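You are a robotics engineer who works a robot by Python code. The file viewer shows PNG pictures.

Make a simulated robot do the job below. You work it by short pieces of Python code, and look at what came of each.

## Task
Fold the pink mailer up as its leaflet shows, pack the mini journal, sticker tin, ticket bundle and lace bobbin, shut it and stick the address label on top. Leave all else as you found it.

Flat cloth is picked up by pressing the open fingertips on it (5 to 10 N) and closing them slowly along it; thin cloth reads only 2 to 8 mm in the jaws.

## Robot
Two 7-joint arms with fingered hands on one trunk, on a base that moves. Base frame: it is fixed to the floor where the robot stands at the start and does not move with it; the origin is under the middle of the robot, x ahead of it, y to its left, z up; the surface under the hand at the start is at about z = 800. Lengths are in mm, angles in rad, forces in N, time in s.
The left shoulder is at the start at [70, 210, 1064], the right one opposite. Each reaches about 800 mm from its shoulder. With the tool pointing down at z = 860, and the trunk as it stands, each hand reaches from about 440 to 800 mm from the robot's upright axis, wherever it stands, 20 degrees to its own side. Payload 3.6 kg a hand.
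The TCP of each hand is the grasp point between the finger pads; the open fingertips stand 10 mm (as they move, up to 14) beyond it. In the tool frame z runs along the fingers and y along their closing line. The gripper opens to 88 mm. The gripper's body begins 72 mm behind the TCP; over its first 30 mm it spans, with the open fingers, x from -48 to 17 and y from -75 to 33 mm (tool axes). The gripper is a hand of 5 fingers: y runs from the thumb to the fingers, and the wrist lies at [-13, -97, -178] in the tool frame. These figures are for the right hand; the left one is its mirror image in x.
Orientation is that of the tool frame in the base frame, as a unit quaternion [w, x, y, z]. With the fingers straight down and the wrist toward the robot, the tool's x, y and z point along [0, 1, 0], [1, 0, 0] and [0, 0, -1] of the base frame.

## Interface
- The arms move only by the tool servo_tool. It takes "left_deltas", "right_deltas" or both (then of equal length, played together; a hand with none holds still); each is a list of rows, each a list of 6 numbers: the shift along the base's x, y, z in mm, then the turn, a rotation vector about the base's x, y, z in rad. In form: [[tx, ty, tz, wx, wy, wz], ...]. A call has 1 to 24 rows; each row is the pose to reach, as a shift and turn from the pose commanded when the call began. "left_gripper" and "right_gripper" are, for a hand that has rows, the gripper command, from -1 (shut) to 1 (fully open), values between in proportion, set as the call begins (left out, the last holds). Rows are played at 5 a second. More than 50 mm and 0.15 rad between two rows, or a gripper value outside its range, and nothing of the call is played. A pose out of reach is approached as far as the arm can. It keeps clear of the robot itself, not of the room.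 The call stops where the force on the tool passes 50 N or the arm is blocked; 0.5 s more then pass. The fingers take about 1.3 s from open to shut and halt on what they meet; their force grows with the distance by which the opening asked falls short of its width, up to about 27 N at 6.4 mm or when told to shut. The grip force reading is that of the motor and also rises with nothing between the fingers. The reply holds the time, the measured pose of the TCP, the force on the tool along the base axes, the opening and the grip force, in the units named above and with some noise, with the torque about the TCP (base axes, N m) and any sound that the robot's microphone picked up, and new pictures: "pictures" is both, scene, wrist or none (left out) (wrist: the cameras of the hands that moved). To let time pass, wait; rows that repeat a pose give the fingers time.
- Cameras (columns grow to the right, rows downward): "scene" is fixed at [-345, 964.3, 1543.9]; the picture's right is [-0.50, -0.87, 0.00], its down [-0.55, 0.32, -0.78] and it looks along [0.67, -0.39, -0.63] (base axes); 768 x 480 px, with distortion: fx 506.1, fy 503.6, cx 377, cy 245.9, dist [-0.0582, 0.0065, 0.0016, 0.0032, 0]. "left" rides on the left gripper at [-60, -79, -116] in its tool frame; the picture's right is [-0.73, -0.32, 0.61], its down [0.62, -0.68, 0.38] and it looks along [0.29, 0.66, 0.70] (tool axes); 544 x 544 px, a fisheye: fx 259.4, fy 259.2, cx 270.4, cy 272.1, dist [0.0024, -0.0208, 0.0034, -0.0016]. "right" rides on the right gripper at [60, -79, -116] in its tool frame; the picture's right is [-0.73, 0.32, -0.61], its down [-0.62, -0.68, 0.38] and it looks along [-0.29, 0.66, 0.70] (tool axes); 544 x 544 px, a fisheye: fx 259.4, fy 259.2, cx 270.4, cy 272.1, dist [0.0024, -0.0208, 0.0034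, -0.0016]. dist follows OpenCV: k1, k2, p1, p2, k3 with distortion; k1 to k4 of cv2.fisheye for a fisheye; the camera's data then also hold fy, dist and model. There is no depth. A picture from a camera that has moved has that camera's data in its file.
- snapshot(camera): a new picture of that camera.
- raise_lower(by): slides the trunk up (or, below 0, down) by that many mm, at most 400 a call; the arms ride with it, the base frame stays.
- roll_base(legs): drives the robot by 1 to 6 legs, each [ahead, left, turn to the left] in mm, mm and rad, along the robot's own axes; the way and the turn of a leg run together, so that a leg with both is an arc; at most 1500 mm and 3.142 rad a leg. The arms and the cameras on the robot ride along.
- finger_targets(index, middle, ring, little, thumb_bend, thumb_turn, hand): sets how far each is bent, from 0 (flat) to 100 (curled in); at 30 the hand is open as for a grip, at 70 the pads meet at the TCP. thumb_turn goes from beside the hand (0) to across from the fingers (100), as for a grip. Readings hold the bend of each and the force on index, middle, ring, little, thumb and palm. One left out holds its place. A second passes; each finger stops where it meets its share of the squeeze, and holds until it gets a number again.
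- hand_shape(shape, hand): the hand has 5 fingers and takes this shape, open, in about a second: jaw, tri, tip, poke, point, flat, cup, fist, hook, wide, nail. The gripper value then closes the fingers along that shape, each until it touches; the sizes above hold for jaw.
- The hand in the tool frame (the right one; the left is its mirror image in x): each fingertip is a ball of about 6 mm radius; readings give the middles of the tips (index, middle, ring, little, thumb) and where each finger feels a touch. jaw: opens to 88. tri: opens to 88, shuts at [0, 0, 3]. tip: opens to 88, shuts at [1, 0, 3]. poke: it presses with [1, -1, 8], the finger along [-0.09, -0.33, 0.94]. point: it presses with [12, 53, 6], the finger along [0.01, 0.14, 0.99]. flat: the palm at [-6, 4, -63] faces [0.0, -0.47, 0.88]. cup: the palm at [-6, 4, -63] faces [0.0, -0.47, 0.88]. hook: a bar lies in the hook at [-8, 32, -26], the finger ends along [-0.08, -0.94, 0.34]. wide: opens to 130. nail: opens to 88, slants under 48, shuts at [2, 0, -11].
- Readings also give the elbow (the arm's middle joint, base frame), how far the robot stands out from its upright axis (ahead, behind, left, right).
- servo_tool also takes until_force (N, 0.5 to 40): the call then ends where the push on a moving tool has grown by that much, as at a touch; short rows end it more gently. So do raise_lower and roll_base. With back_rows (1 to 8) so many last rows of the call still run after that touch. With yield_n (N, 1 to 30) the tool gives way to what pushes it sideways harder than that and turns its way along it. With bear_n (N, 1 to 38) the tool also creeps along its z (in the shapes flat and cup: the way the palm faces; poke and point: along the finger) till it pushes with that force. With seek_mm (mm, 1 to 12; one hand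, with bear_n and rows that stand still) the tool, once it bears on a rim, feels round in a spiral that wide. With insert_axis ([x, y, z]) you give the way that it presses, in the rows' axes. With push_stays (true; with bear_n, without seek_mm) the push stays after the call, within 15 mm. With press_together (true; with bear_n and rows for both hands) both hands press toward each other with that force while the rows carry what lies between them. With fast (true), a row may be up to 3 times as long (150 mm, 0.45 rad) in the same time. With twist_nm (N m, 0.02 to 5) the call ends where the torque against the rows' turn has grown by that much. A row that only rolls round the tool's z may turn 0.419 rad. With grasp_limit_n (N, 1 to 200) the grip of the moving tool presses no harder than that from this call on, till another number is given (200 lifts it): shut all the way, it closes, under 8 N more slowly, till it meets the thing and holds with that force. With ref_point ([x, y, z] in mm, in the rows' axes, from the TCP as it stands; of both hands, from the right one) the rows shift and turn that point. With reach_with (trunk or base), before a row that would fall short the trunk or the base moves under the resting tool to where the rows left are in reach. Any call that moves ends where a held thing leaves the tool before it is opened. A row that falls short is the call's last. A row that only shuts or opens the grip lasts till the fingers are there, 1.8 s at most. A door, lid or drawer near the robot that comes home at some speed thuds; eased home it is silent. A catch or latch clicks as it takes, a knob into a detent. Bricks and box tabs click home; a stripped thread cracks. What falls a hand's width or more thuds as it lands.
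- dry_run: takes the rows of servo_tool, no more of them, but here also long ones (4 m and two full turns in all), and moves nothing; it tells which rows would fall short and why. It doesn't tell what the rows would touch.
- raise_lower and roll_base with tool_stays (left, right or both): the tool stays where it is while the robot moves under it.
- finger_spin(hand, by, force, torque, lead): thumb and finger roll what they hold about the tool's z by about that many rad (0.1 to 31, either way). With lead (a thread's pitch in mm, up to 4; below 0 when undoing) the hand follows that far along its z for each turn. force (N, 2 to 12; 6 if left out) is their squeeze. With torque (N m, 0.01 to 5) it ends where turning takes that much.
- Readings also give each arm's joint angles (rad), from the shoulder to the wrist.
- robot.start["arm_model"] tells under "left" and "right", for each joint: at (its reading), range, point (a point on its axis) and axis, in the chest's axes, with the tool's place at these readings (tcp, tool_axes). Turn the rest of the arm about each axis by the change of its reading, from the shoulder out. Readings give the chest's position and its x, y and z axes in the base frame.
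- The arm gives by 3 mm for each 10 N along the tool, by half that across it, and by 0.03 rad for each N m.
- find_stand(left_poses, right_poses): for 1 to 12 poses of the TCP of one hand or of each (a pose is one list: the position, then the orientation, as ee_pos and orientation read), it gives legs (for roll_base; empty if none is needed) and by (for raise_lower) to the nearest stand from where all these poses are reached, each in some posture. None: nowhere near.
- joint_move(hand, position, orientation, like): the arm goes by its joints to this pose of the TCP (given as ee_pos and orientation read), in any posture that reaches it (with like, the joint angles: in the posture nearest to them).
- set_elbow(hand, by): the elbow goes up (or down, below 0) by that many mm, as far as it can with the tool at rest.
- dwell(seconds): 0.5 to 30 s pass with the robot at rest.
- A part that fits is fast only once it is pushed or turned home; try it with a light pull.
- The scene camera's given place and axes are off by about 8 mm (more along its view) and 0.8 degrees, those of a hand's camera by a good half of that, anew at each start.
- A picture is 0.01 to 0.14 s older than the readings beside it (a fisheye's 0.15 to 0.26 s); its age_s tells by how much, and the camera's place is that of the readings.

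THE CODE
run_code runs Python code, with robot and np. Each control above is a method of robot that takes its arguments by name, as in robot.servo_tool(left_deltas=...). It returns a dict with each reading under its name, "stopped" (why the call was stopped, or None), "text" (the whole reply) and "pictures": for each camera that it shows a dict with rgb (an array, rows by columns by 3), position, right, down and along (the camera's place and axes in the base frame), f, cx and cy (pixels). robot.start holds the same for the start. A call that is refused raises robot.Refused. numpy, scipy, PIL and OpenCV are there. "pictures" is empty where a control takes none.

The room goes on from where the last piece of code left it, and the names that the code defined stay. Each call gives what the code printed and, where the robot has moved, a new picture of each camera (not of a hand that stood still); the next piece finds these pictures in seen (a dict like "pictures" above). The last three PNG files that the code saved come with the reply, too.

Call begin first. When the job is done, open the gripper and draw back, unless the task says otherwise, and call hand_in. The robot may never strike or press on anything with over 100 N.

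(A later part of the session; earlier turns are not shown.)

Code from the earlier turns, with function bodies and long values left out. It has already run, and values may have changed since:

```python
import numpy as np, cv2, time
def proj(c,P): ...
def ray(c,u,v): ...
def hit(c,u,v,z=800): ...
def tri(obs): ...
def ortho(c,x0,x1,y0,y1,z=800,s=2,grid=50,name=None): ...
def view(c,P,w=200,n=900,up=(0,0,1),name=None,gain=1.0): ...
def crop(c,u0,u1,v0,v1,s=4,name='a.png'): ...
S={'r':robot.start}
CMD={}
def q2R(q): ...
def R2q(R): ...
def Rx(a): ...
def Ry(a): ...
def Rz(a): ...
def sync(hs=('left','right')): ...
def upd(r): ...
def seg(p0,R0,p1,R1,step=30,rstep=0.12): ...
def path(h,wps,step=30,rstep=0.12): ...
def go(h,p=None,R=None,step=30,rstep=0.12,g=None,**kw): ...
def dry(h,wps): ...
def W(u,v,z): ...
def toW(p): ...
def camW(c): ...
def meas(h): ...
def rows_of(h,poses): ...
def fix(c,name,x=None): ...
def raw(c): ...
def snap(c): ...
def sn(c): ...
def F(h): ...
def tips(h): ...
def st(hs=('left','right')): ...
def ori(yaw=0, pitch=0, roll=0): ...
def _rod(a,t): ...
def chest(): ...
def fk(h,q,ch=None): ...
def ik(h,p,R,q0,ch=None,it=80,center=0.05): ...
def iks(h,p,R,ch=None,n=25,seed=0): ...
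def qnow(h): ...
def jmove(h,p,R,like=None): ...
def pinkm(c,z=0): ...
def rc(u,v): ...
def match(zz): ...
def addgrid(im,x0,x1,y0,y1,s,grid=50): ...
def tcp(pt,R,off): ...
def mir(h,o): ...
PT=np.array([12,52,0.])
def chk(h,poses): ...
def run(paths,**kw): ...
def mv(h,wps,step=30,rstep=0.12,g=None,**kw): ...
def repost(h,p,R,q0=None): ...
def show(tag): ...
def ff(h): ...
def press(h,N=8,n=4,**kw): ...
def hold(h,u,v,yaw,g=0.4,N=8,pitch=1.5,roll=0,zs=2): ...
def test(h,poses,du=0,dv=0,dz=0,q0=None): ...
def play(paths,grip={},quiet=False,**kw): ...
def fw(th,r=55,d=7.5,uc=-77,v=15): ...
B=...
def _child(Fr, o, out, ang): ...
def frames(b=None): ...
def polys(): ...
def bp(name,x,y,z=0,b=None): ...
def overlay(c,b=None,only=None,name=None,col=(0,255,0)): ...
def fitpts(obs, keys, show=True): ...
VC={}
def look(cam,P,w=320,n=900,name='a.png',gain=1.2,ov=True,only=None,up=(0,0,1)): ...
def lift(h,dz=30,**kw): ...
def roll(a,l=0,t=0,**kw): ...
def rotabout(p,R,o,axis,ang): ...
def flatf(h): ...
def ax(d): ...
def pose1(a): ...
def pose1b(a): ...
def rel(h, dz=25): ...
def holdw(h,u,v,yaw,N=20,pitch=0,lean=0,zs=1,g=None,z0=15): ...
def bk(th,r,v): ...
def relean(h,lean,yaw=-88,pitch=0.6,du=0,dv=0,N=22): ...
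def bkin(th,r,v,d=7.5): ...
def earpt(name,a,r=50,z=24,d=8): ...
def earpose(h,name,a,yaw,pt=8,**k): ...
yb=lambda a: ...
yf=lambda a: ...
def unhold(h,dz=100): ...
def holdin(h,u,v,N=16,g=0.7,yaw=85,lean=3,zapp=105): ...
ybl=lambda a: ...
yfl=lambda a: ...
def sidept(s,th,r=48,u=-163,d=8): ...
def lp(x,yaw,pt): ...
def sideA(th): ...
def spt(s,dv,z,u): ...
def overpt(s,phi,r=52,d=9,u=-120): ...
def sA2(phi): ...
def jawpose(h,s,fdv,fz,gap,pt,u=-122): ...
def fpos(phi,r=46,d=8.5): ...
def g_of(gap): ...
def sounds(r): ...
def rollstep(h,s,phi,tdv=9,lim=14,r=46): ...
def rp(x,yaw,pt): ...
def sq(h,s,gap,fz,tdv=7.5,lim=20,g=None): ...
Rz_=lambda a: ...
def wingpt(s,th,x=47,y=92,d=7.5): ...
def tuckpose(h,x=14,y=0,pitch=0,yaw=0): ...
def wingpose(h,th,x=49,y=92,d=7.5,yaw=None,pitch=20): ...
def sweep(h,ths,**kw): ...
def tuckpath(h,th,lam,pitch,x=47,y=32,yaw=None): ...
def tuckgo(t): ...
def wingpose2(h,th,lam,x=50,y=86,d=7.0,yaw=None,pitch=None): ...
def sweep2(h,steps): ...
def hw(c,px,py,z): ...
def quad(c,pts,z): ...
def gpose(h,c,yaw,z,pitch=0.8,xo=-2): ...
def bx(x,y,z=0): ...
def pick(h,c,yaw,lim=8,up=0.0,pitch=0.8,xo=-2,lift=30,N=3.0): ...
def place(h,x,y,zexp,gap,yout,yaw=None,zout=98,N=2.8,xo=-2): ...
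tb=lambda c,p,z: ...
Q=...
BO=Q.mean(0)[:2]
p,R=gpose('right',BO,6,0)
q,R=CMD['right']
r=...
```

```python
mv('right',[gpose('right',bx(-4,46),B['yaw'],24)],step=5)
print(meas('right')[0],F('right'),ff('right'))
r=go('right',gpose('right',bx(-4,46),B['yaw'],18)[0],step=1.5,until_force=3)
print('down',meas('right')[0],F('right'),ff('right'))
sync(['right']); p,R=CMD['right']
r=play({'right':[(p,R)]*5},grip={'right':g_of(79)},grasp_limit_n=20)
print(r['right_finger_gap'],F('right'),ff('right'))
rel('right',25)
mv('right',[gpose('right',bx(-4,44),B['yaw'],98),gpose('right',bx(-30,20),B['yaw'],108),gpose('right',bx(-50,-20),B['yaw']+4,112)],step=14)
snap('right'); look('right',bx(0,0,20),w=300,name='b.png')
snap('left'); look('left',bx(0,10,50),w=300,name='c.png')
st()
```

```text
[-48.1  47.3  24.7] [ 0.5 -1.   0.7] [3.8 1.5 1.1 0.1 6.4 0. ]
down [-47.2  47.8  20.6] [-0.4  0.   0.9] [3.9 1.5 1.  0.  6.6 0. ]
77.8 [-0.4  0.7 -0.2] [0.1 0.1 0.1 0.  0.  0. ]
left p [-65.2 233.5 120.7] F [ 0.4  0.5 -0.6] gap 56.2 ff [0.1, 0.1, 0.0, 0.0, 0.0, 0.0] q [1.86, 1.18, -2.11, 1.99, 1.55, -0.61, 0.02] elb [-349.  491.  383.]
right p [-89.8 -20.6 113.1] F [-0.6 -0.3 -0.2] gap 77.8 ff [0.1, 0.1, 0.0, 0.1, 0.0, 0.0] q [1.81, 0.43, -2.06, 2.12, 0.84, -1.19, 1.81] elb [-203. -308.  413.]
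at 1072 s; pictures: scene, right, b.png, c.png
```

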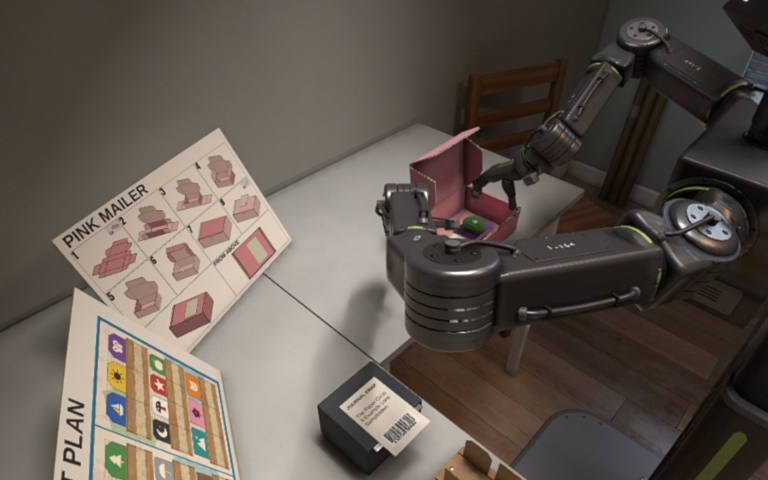

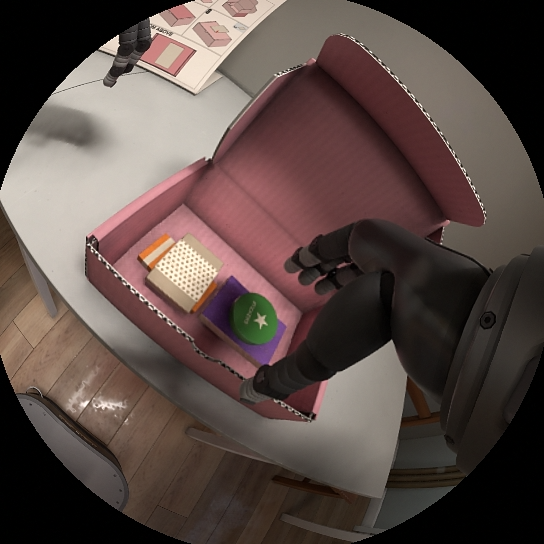

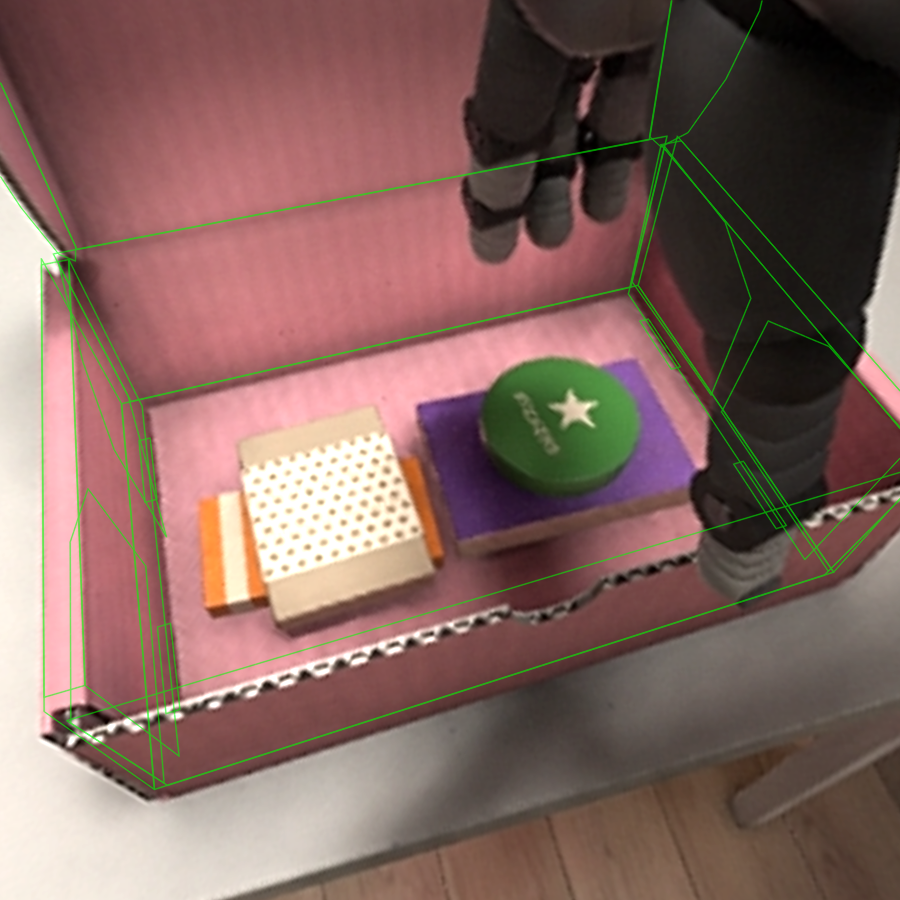

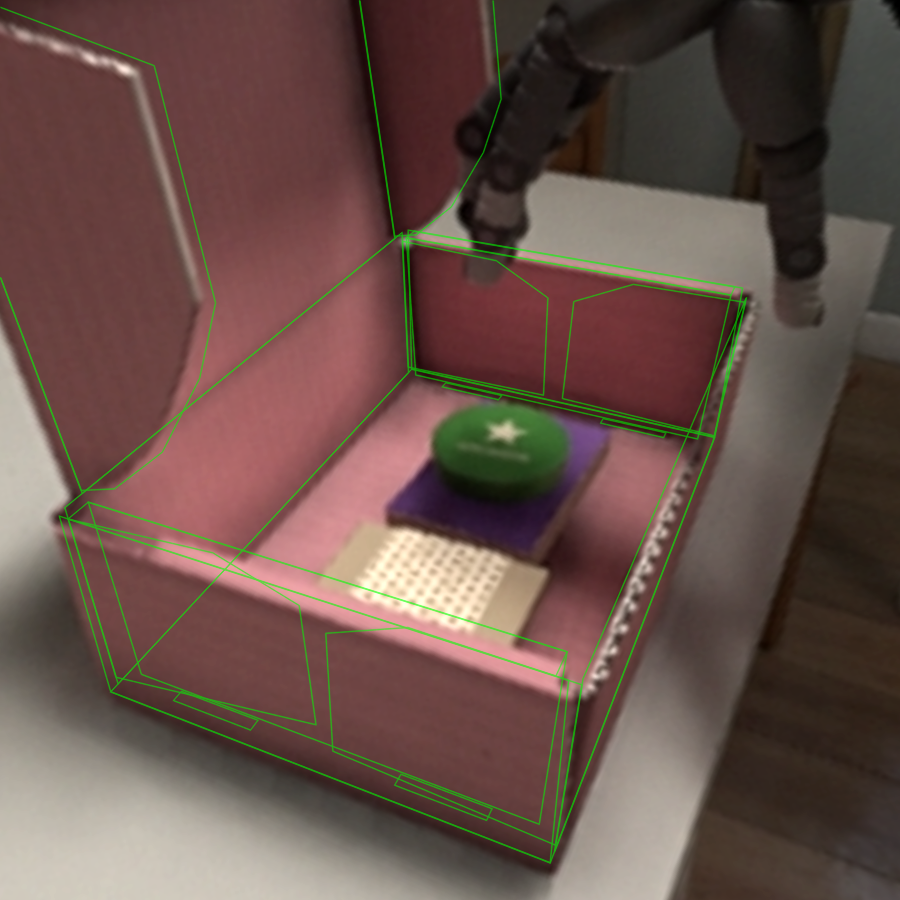

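```python
mv('right',[gpose('right',(-90,-190),25,125),([-50,-240,200],ori(55,4))],step=20)
for i in range(2):
    upd(robot.hand_shape(shape='point',hand='right')); upd(robot.hand_shape(shape='wide',hand='left'))
sync()
def lidpose(lam,th,x,d=7.0,y=0,lean=None,yaw=68,pitch=4):
    b=dict(B); b['tuck']=th; b['lid']=lam
    O,Rt=frames(b)['tuck']; P=O+Rt@np.array([x,y,-d])
    if lean is None: lean=np.interp(lam,[-7,20,60],[0,6,26])
    R=Ry(-lean)@ori(B['yaw']+yaw,pitch)
    return (tcp(P,R,PT),R)
LP=[(-7,63,53),(5,66,52),(20,70,50),(35,73,48),(48,76,47),(54,84,46),(58,94,45),(60,103,44),(66,103,44),(72,102,44)]
def backpose(dx=0,z=55,y=5,lean=8):
    R=Ry(lean)@ori(B['yaw']-90,0.8); return (tcp(bx(73.5+9+dx,y,z),R,[-2,0,3]),R)
for du in [10,30]:
    test('right',[lidpose(*t) for t in LP[::2]+LP[-1:]],du=du,q0=S['r']['right_joint angles'])
    test('left',[backpose(20,120,150),backpose(15,70),backpose()],du=du)
snap('right'); look('right',bx(20,0,110),w=400,name='b.png')
snap('left'); look('left',bx(20,0,110),w=400,name='c.png')
snap('scene'); look('scene',bx(20,0,110),w=420,name='a.png')
st()
```

```text
right 10 0 0 
   [1.69 0.65 -1.55 1.56 1.91 -0.98 -0.39] e0 m0.43 elb[-216, -370, 385]
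   [1.59 0.85 -1.53 2.01 1.58 -0.86 -0.10] e0 m0.50 elb[-251, -418, 360]
   [1.27 0.97 -1.48 2.34 0.88 -0.80 0.18] e0 m0.18 elb[-286, -443, 299]
   [1.04 0.96 -1.40 2.33 0.63 -0.78 0.17] e0 m0.18 elb[-301, -442, 258]
   [0.91 0.94 -1.34 2.30 0.56 -0.75 0.12] e0 m0.22 elb[-311, -439, 236]
   [0.83 0.93 -1.30 2.28 0.53 -0.75 0.09] e0 m0.24 elb[-319, -436, 221]
left 10 0 0 
   [1.50 0.49 -1.66 0.86 2.28 -1.32 -1.23] e0 m0.10 elb[-191, 332, 334]
   [1.36 0.13 -1.51 0.64 2.07 -1.22 -1.12] e0 m0.20 elb[-173, 226, 293]
   [1.33 0.20 -1.51 0.79 2.04 -1.16 -1.06] e0 m0.26 elb[-177, 246, 283]
right 30 0 0 
   [1.70 0.70 -1.56 1.66 1.89 -0.97 -0.33] e0 m0.45 elb[-203, -381, 386]
   [1.60 0.88 -1.54 2.09 1.54 -0.86 -0.03] e0 m0.42 elb[-237, -424, 362]
   [1.27 0.99 -1.49 2.41 0.82 -0.82 0.25] e0 m0.10 elb[-271, -448, 299]
   [1.03 0.98 -1.42 2.40 0.57 -0.80 0.22] e0 m0.11 elb[-287, -446, 258]
   [0.89 0.97 -1.35 2.36 0.50 -0.78 0.17] e0 m0.15 elb[-298, -443, 235]
   [0.80 0.96 -1.31 2.34 0.47 -0.77 0.14] e0 m0.17 elb[-307, -441, 220]
left 30 0 0 
   [1.51 0.58 -1.66 1.04 2.25 -1.26 -1.16] e0 m0.16 elb[-183, 357, 335]
   [1.36 0.24 -1.53 0.87 2.05 -1.15 -1.01] e0 m0.27 elb[-156, 259, 292]
   [1.32 0.29 -1.53 0.98 2.01 -1.10 -0.97] e0 m0.31 elb[-161, 272, 282]
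left p [-63.5 231.2 120.6] F [-0.7  1.   0.2] gap 129.6 ff [0.0, 0.1, 0.1, 0.0, 0.0, 0.0] q [1.86, 1.18, -2.11, 2.0, 1.55, -0.61, 0.02] elb [-345.  490.  381.]
right p [ -50.7 -239.5  200. ] F [ 0.2  0.  -0.3] gap 80.4 ff [0.1, 0.0, 0.0, 0.0, 0.0, 0.0] q [2.0, 1.2, -2.04, 1.87, 2.0, -0.8, -0.47] elb [-360. -482.  400.]
at 1081 s; pictures: scene, right, left, b.png, c.png, a.png
```

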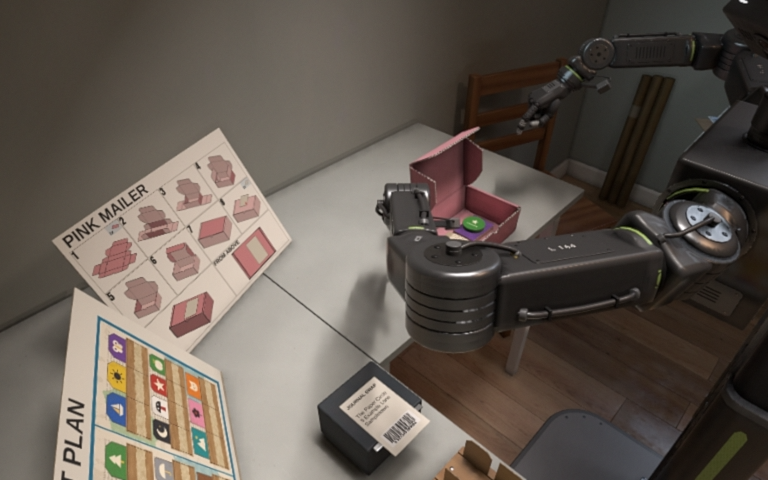

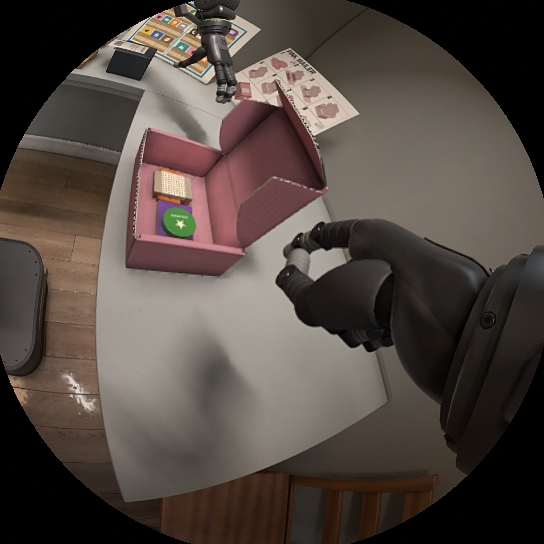

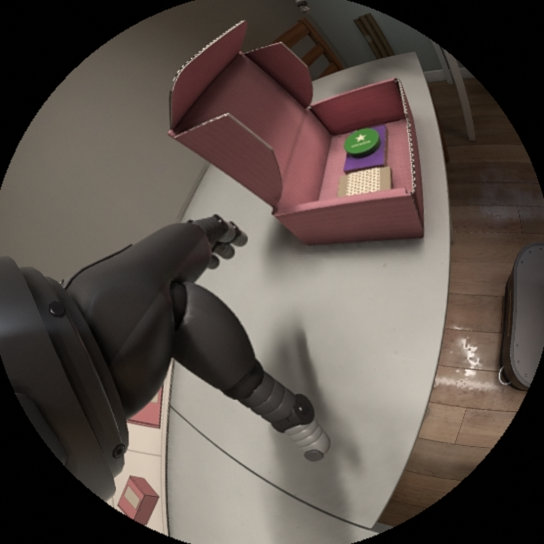

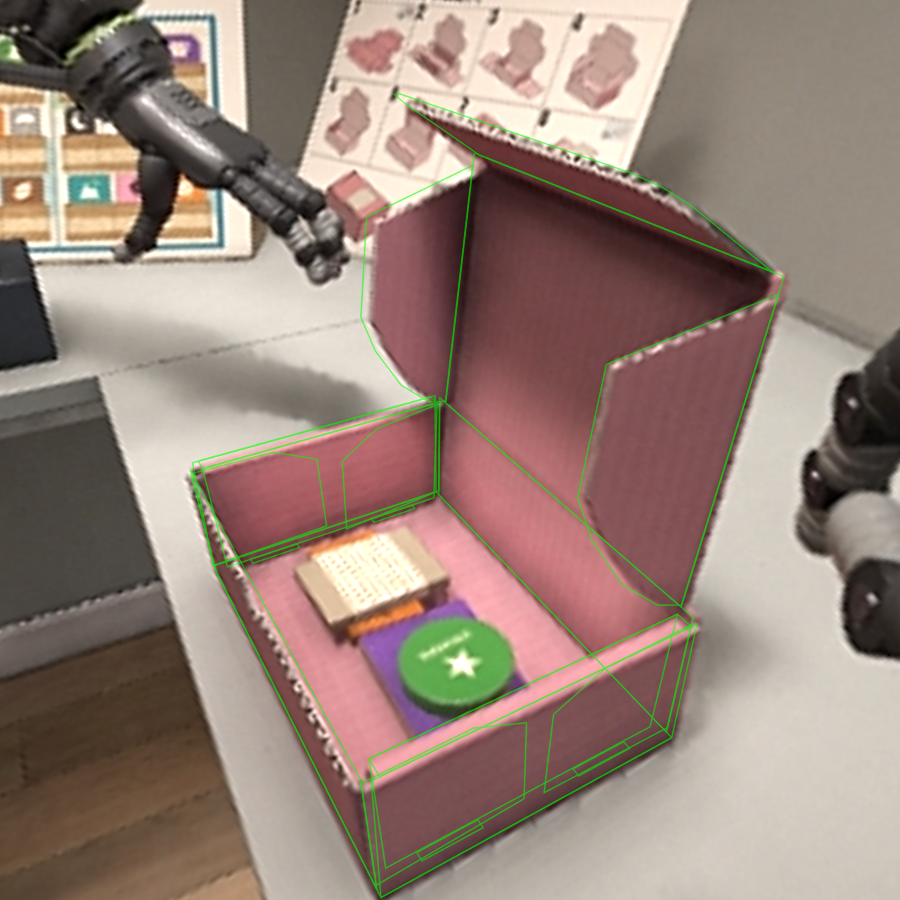

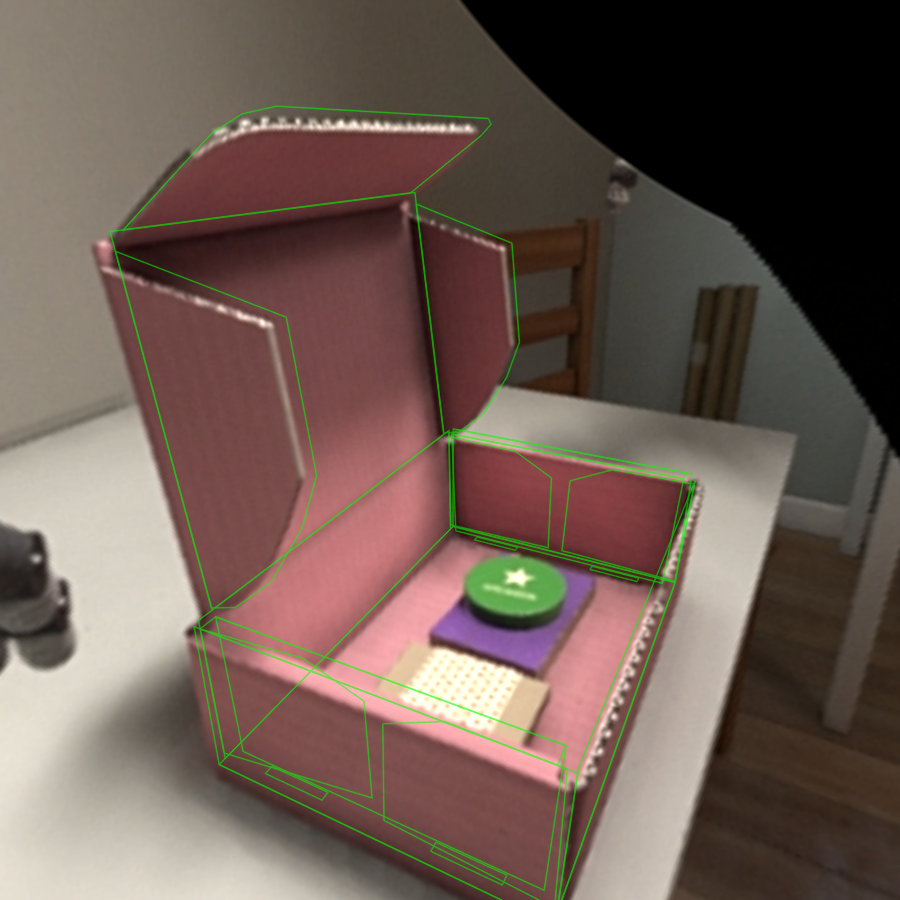

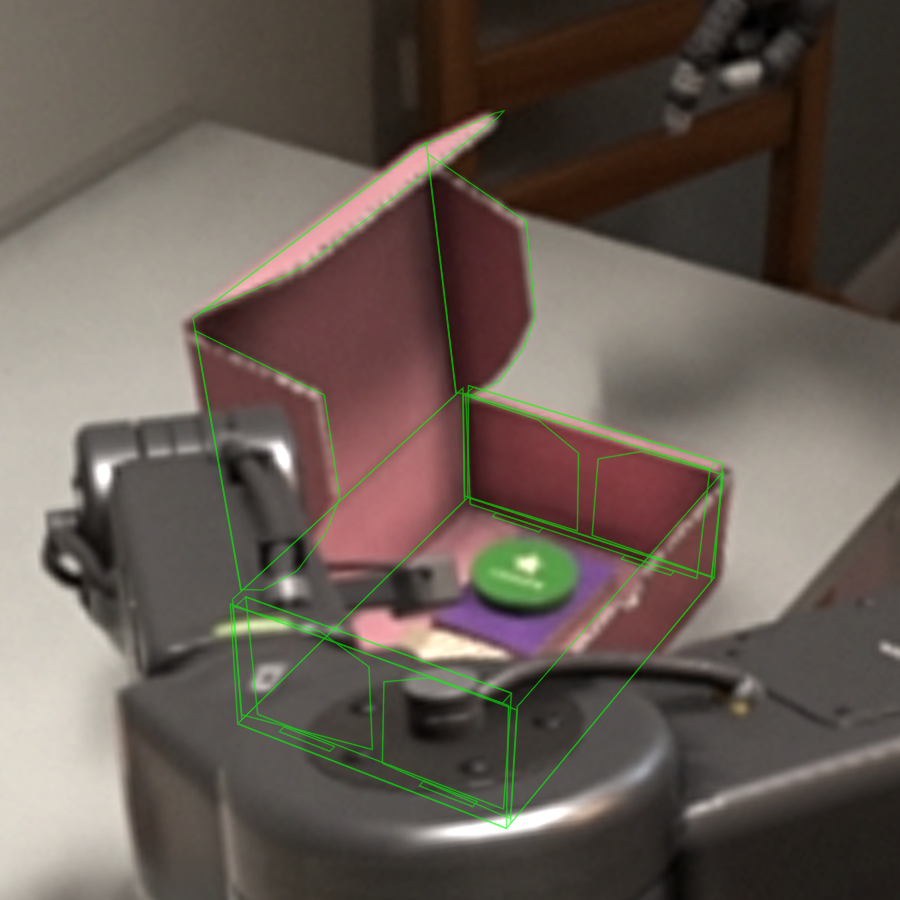

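```python
B['lid']=-7.5; B['front']=87
roll(12,0,0)
mv('left',[([-10,240,130],ori(-70,3))],step=25,g=0.35)
p0=lidpose(-7.5,63,51,d=35)
mv('right',[([-30,-210,285],ori(65,4)),(p0[0]+[0,-20,15],p0[1]),p0],step=20)
r=mv('right',[lidpose(-7.5,63,51,d=8)],step=5)
print(tips('right')[0],F('right'),ff('right'))
def lidgo(steps,lim=12,**kw):
    for t in steps:
        r=mv('right',[lidpose(*t,**kw)],step=6,rstep=0.05)
        print(t,tips('right')[0],F('right'),ff('right'),F('left'),ff('left'))
        if r['stopped'] or r.get('short') or np.linalg.norm(F('right'))>lim: print('break'); break
        B['lid']=t[0]; B['tuck']=t[1]
lidgo([(-2,66,51),(6,67,51),(14,69,50),(22,71,50),(30,72,49)])
snap('right'); look('right',bx(-10,0,110),w=360,name='b.png')
snap('left'); look('left',bx(-10,0,110),w=400,name='c.png')
st()
```

```text
base [-545.4    7.5] 0.1 None
[ 15.9   3.  245.8] [-1.   0.3  0.6] [0.  0.1 0.  0.  0.1 0. ]
(-2, 66, 51) [ -3.7   3.7 240. ] [ 0.4 -0.4  0.1] [0.8 0.  0.  0.  0.1 0.1] [-0.3 -0.4 -0.2] [0.  0.1 0.  0.1 0.  0.1]
(6, 67, 51) [-25.4  -0.6 233.8] [-0.   0.7  0.9] [0.7 0.1 0.1 0.  0.1 0. ] [ 0.1 -0.1 -0.4] [0.1 0.1 0.  0.  0.1 0. ]
(14, 69, 50) [-47.7   0.4 223.1] [1.1 1.2 2. ] [1.1 0.  0.1 0.1 0.1 0. ] [ 0.1 -0.2  0.6] [0. 0. 0. 0. 0. 0.]
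(22, 71, 50) [-68.2  -3.5 209.3] [0.5 1.  2.9] [1.4 0.  0.1 0.1 0.  0.1] [-0.1  0.3 -1.5] [0.1 0.  0.  0.1 0.  0.1]
(30, 72, 49) [-84.7  -3.  191.3] [1.3 0.2 2. ] [1.3 0.  0.  0.  0.1 0.1] [ 0.5  0.2 -0.1] [0.1 0.  0.  0.1 0.1 0. ]
left p [-11.8 240.2 128.3] F [ 0.5  0.2 -0.1] gap 88.0 ff [0.1, 0.0, 0.0, 0.1, 0.1, 0.0] q [1.67, 1.05, -1.87, 1.61, 2.17, -0.85, -0.94] elb [-299.  467.  364.]
right p [-90.7 -55.9 188. ] F [1.3 0.2 2. ] gap 0.0 ff [1.3, 0.0, 0.0, 0.0, 0.1, 0.1] q [2.07, 0.82, -2.16, 2.19, 1.42, -0.44, 0.15] elb [-267. -414.  448.]
at 1097 s; pictures: scene, right, left, b.png, c.png
```

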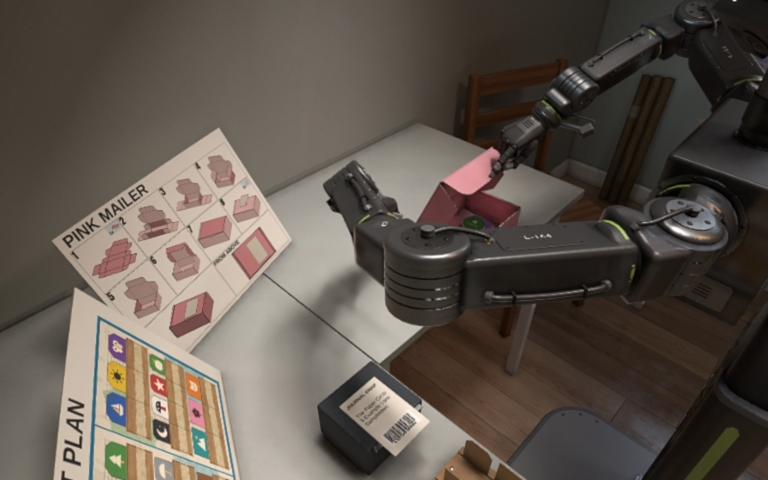

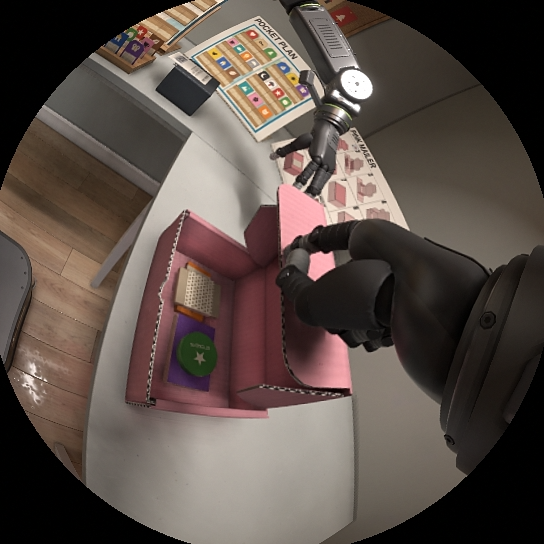

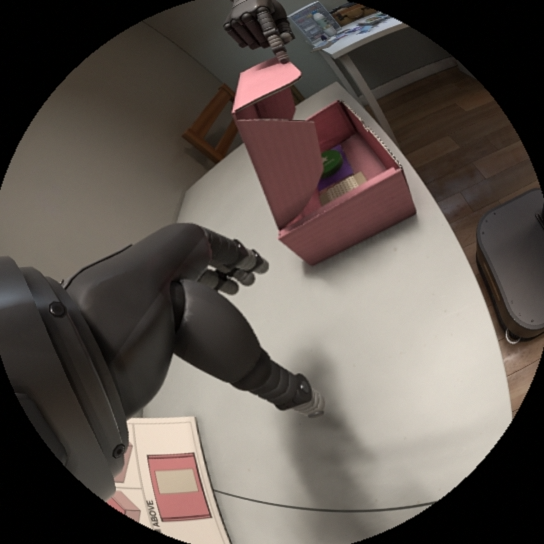

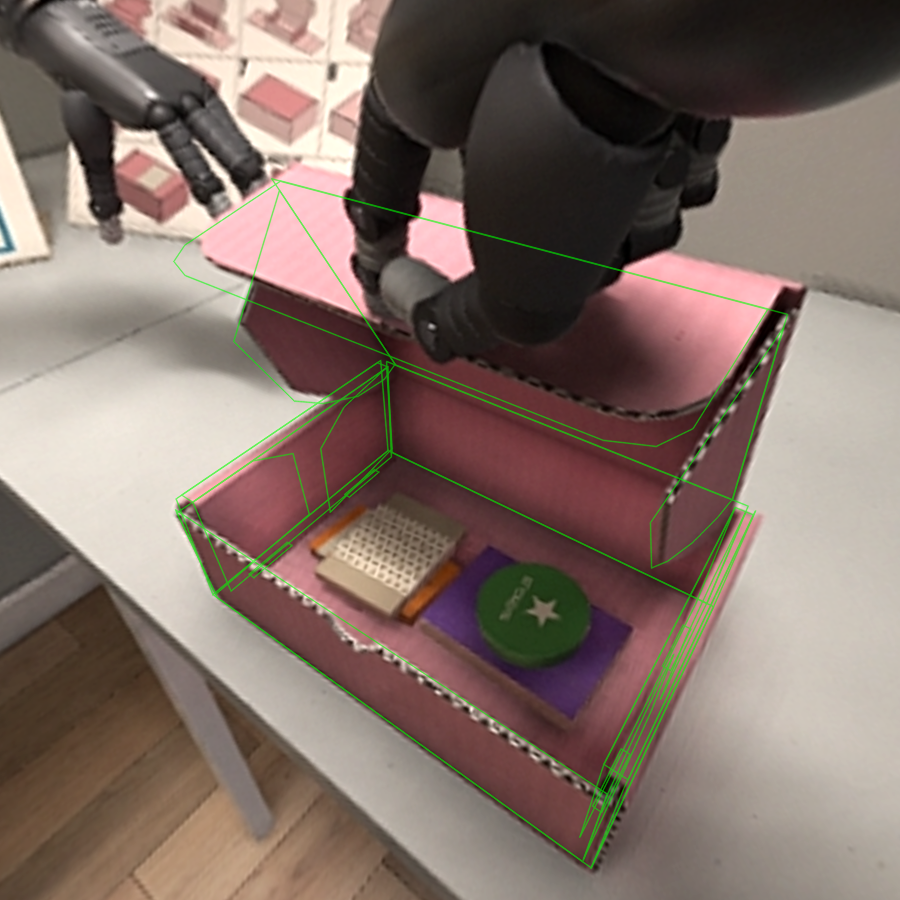

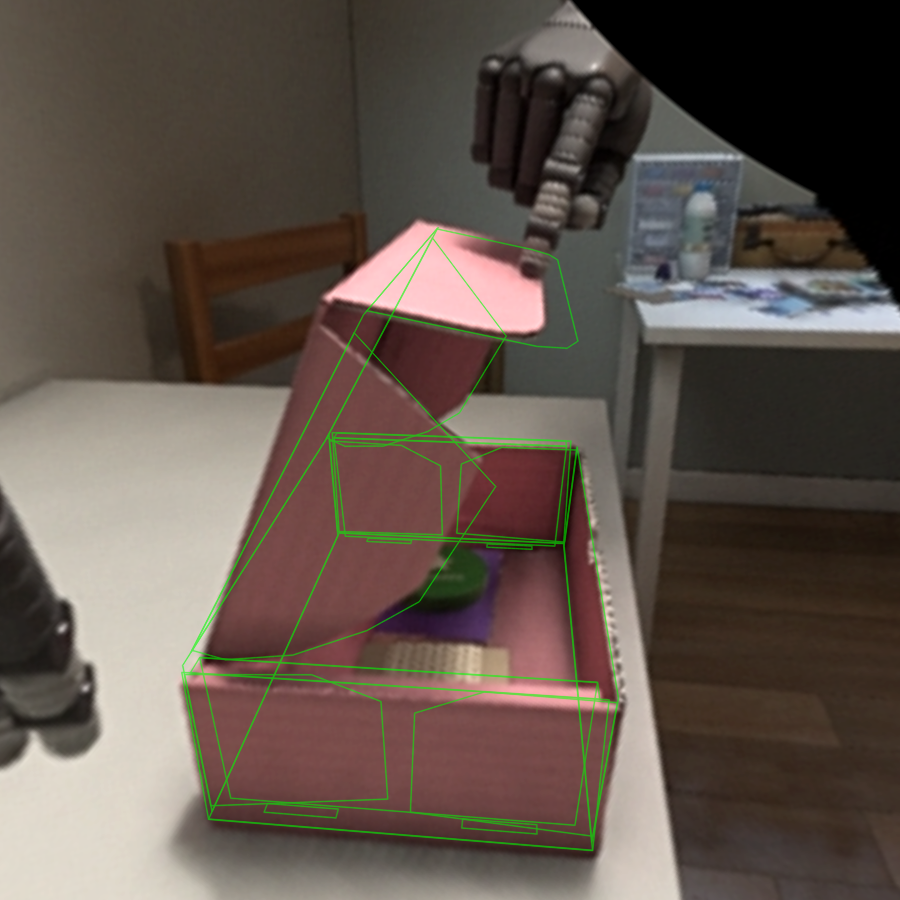

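```python
B['lid']=25
look('left',bx(0,0,110),w=330,name='a.png',ov=True)
look('scene',bx(0,0,90),w=400,name='b.png',ov=False)
look('right',tips('right')[0],w=260,name='c.png',ov=False)
st(); print(tips('right'))
```

```text
left p [-11.8 240.2 128.3] F [ 0.5  0.2 -0.1] gap 88.0 ff [0.1, 0.0, 0.0, 0.1, 0.1, 0.0] q [1.67, 1.05, -1.87, 1.61, 2.17, -0.85, -0.94] elb [-299.  467.  364.]
right p [-90.7 -55.9 188. ] F [1.3 0.2 2. ] gap 0.0 ff [1.3, 0.0, 0.0, 0.0, 0.1, 0.1] q [2.07, 0.82, -2.16, 2.19, 1.42, -0.44, 0.15] elb [-267. -414.  448.]
[[ -84.7   -3.   191.3]
 [ -95.7  -66.9  235.9]
 [ -85.2  -73.9  241.1]
 [ -76.   -76.8  247.3]
 [-101.5  -27.8  210.5]]
at 1097 s; pictures: a.png, b.png, c.png
```

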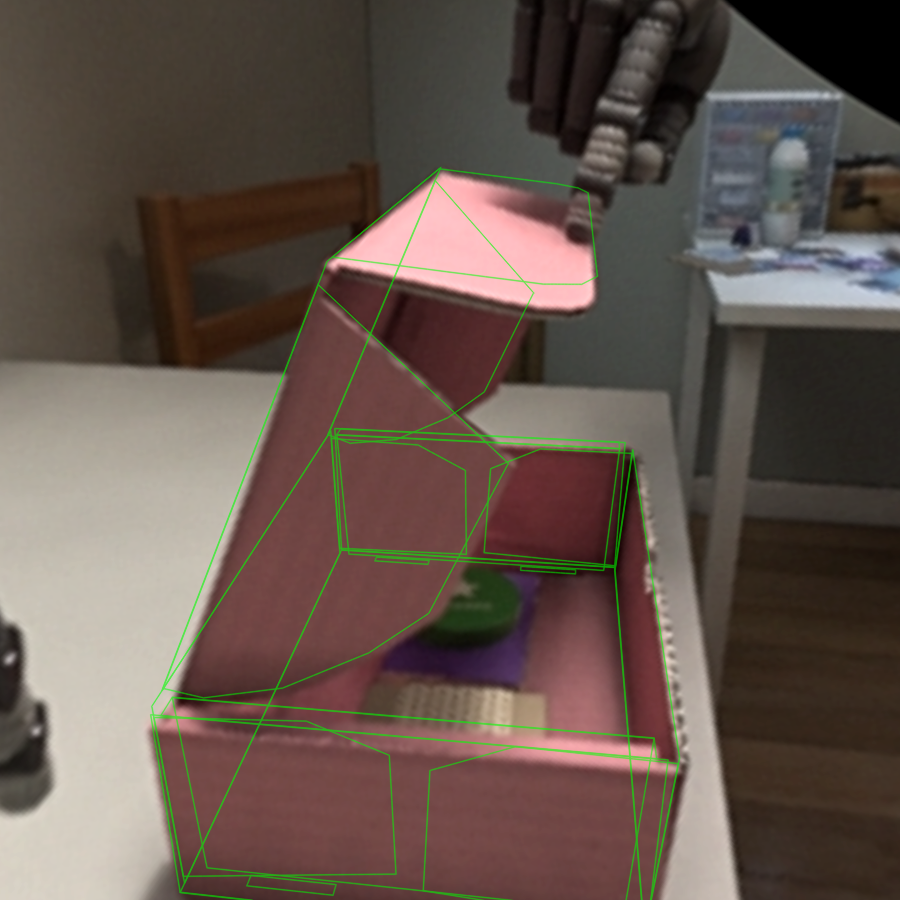

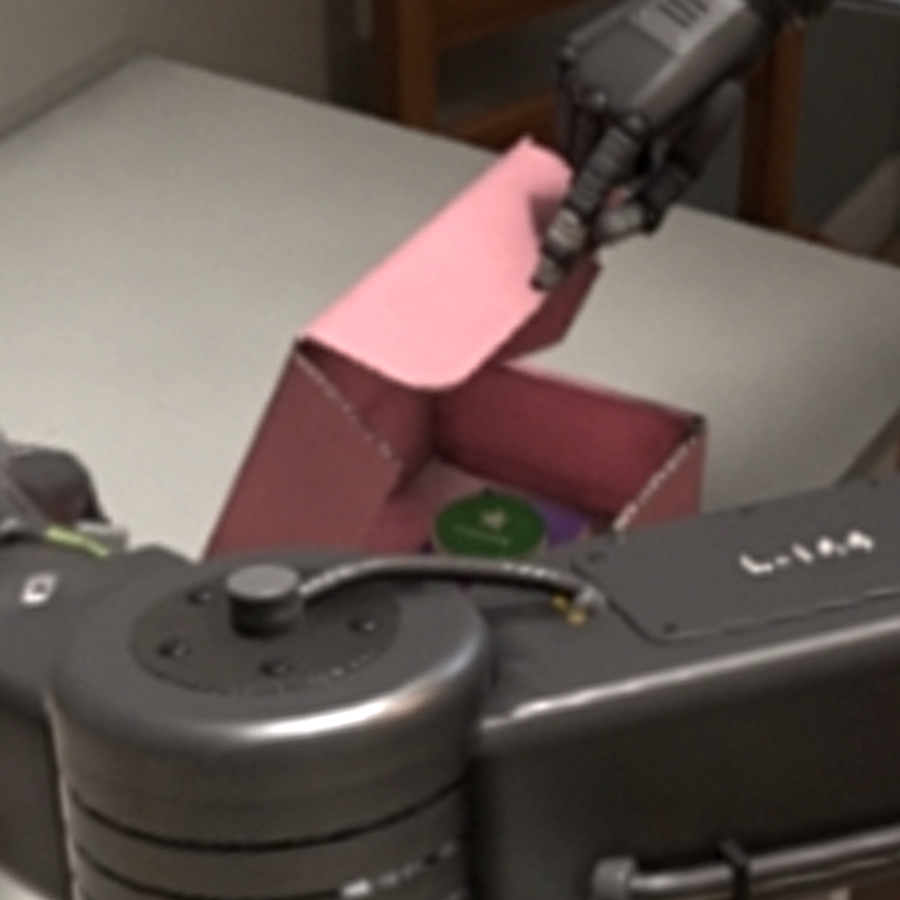

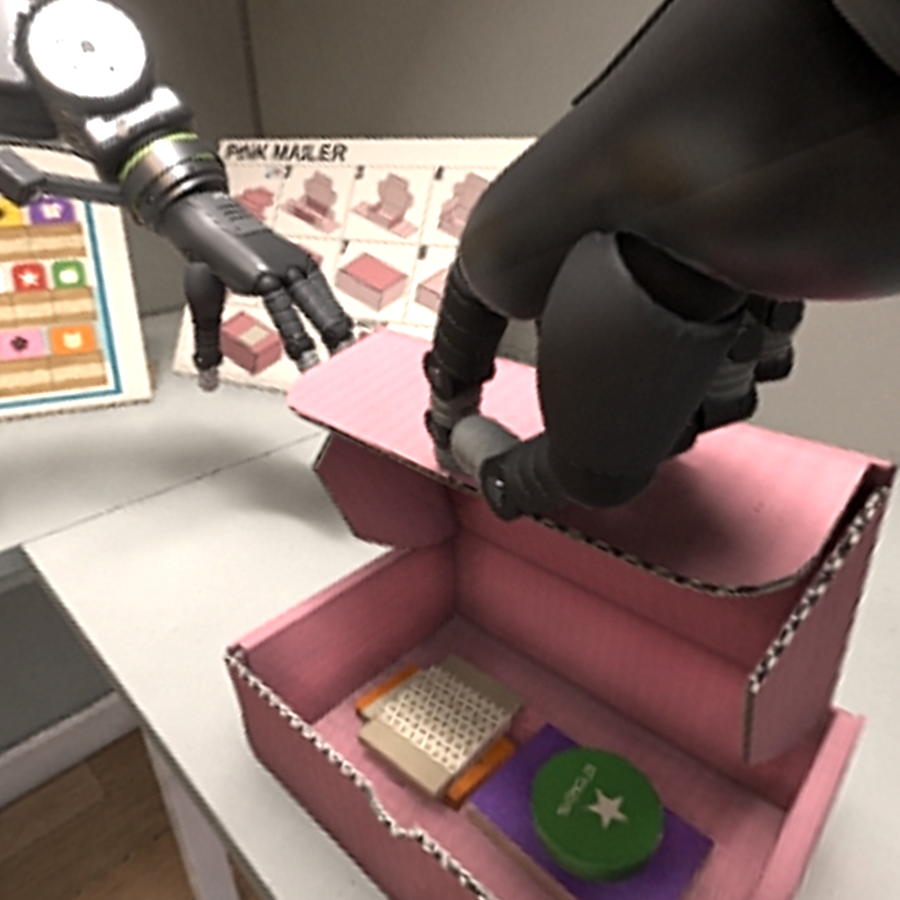

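```python
lidgo([(18,70,55),(8,64,50),(0,58,42),(-4,56,40)])
B['lid']=-4;B['tuck']=63
look('left',bx(0,0,130),w=330,name='a.png',ov=True)
st('right'); print(tips('right')[0])
```

```text
(18, 70, 55) [-63.4  -1.6 216.6] [-0.7 -0.9  1.1] [0.7 0.  0.  0.  0.1 0.1] [ 0.1 -0.1 -0.3] [0. 0. 0. 0. 0. 0.]
(8, 64, 50) [-29.    0.4 235.4] [ 0.5 -0.1  0.1] [0.1 0.1 0.  0.  0.  0.1] [ 0.  -0.7 -0.2] [0.  0.  0.1 0.  0.1 0.1]
(0, 58, 42) [  4.1   1.9 239. ] [-0.7 -0.6  0.5] [0.  0.  0.  0.  0.  0.1] [-0.1 -0.7  0. ] [0.  0.  0.  0.1 0.1 0. ]
(-4, 56, 40) [ 20.2   3.8 240.8] [-0.2 -0.2  0.1] [0.1 0.  0.  0.  0.  0. ] [-0.5  1.1  0.2] [0.  0.  0.1 0.  0.1 0. ]
right p [ 13.5 -49.2 236.9] F [-0.2 -0.2  0.1] gap 0.0 ff [0.1, 0.0, 0.0, 0.0, 0.0, 0.0] q [1.89, 0.63, -1.87, 1.57, 2.15, -0.81, -0.5] elb [-223. -364.  433.]
[ 20.2   3.8 240.8]
at 1104 s; pictures: scene, right, a.png
```

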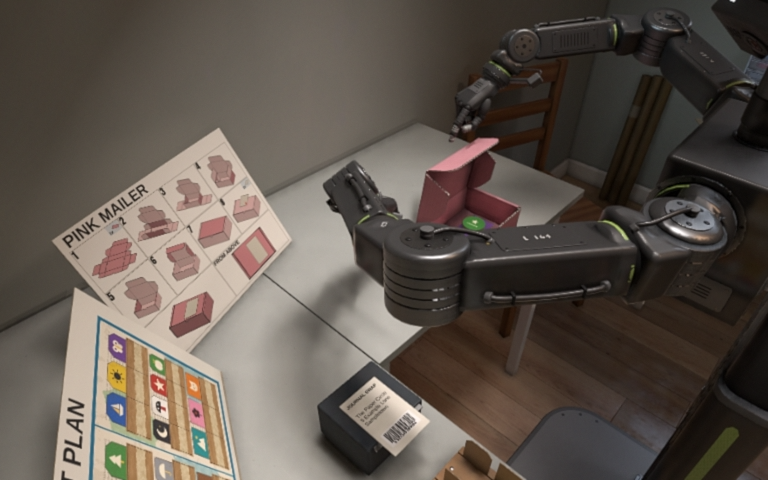

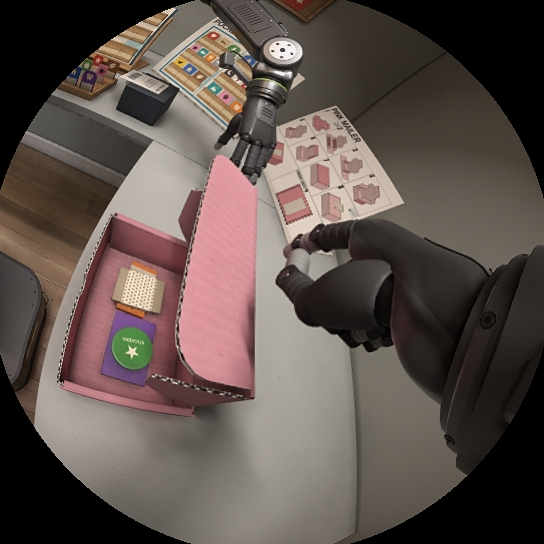

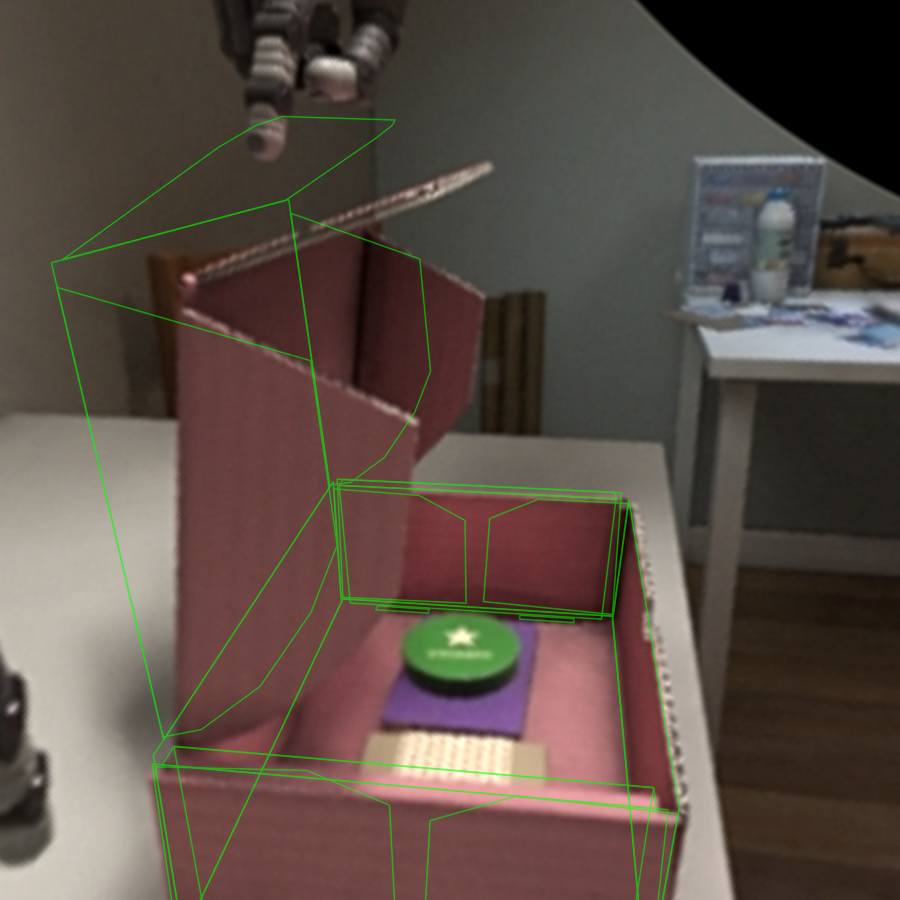

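```python
B['lid']=9;B['tuck']=62
look('left',bx(0,0,130),w=330,name='a.png',ov=True)
for lam,th in [(9,62),(20,76),(30,82),(44,82)]:
    p,R=lidpose(lam,th,42); print(lam,th,p+R@np.array(PT))
```

```text
9 62 [-23.4   0.4 230.6]
20 76 [-54.8  -1.3 206.7]
30 82 [-76.3  -2.4 184.9]
44 82 [-100.6   -3.7  155. ]
at 1104 s; pictures: a.png
```

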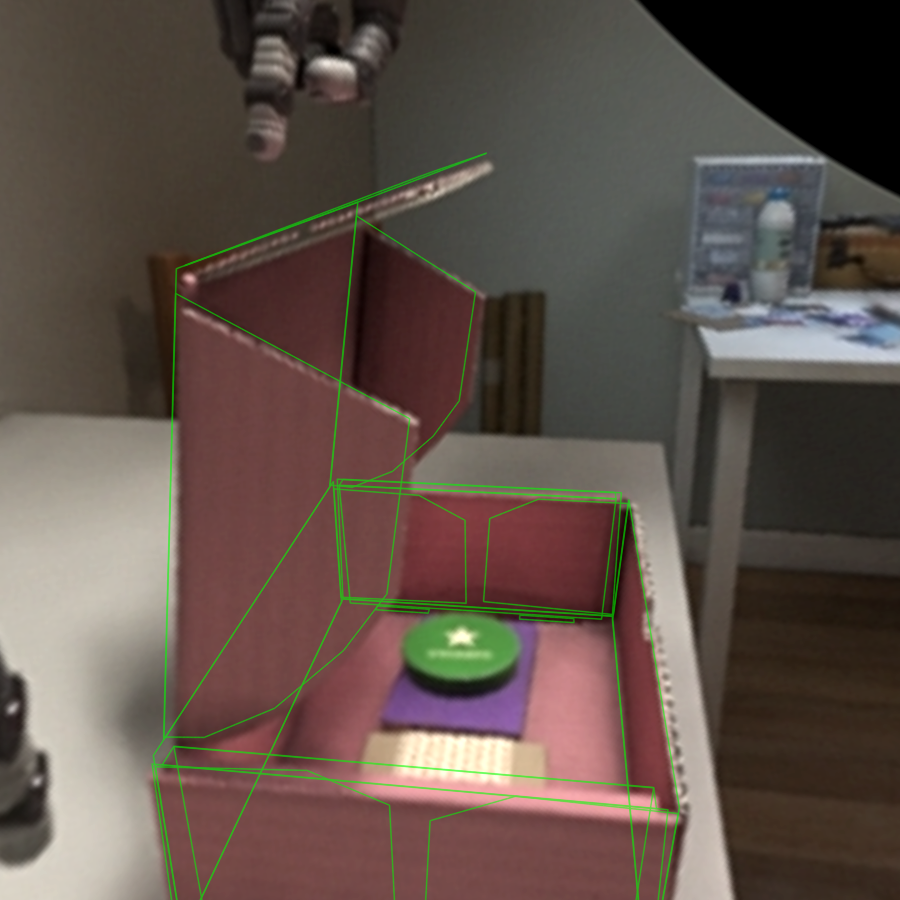

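```python
mv('right',[lidpose(9,62,41,d=20)],step=15)
lidgo([(9,64,41),(13,74,41),(20,80,41),(28,83,41)])
look('left',bx(0,0,120),w=330,name='a.png',ov=True)
look('right',tips('right')[0]+[0,0,-50],w=300,name='c.png',ov=False)
st('right')
```

```text
(9, 64, 41) [-22.9   0.5 229.3] [-0.   0.2  0. ] [0.1 0.1 0.  0.  0.1 0. ] [-0.2  0.5  1. ] [0.  0.  0.1 0.  0.1 0. ]
(13, 74, 41) [-34.6   0.3 218.6] [-0.5  0.   0.3] [1.3 0.  0.  0.1 0.  0.1] [-0.1 -0.5 -0.5] [0.  0.  0.  0.  0.  0.1]
(20, 80, 41) [-53.6   0.  205.2] [-0.2  0.5  1.8] [2.3 0.  0.1 0.  0.1 0.1] [-0.4 -0.1  0.8] [0.  0.  0.  0.  0.  0.1]
(28, 83, 41) [-72.5  -1.7 186.6] [-1.  -0.   2.2] [2.8 0.  0.  0.  0.  0. ] [-0.7  0.6  0. ] [0.1 0.1 0.1 0.1 0.  0. ]
right p [-76.5 -55.2 183.7] F [-1.  -0.   2.2] gap 0.2 ff [2.8, 0.0, 0.0, 0.0, 0.0, 0.0] q [2.05, 0.79, -2.16, 2.11, 1.54, -0.43, 0.04] elb [-264. -406.  447.]
at 1110 s; pictures: scene, right, a.png, c.png
```

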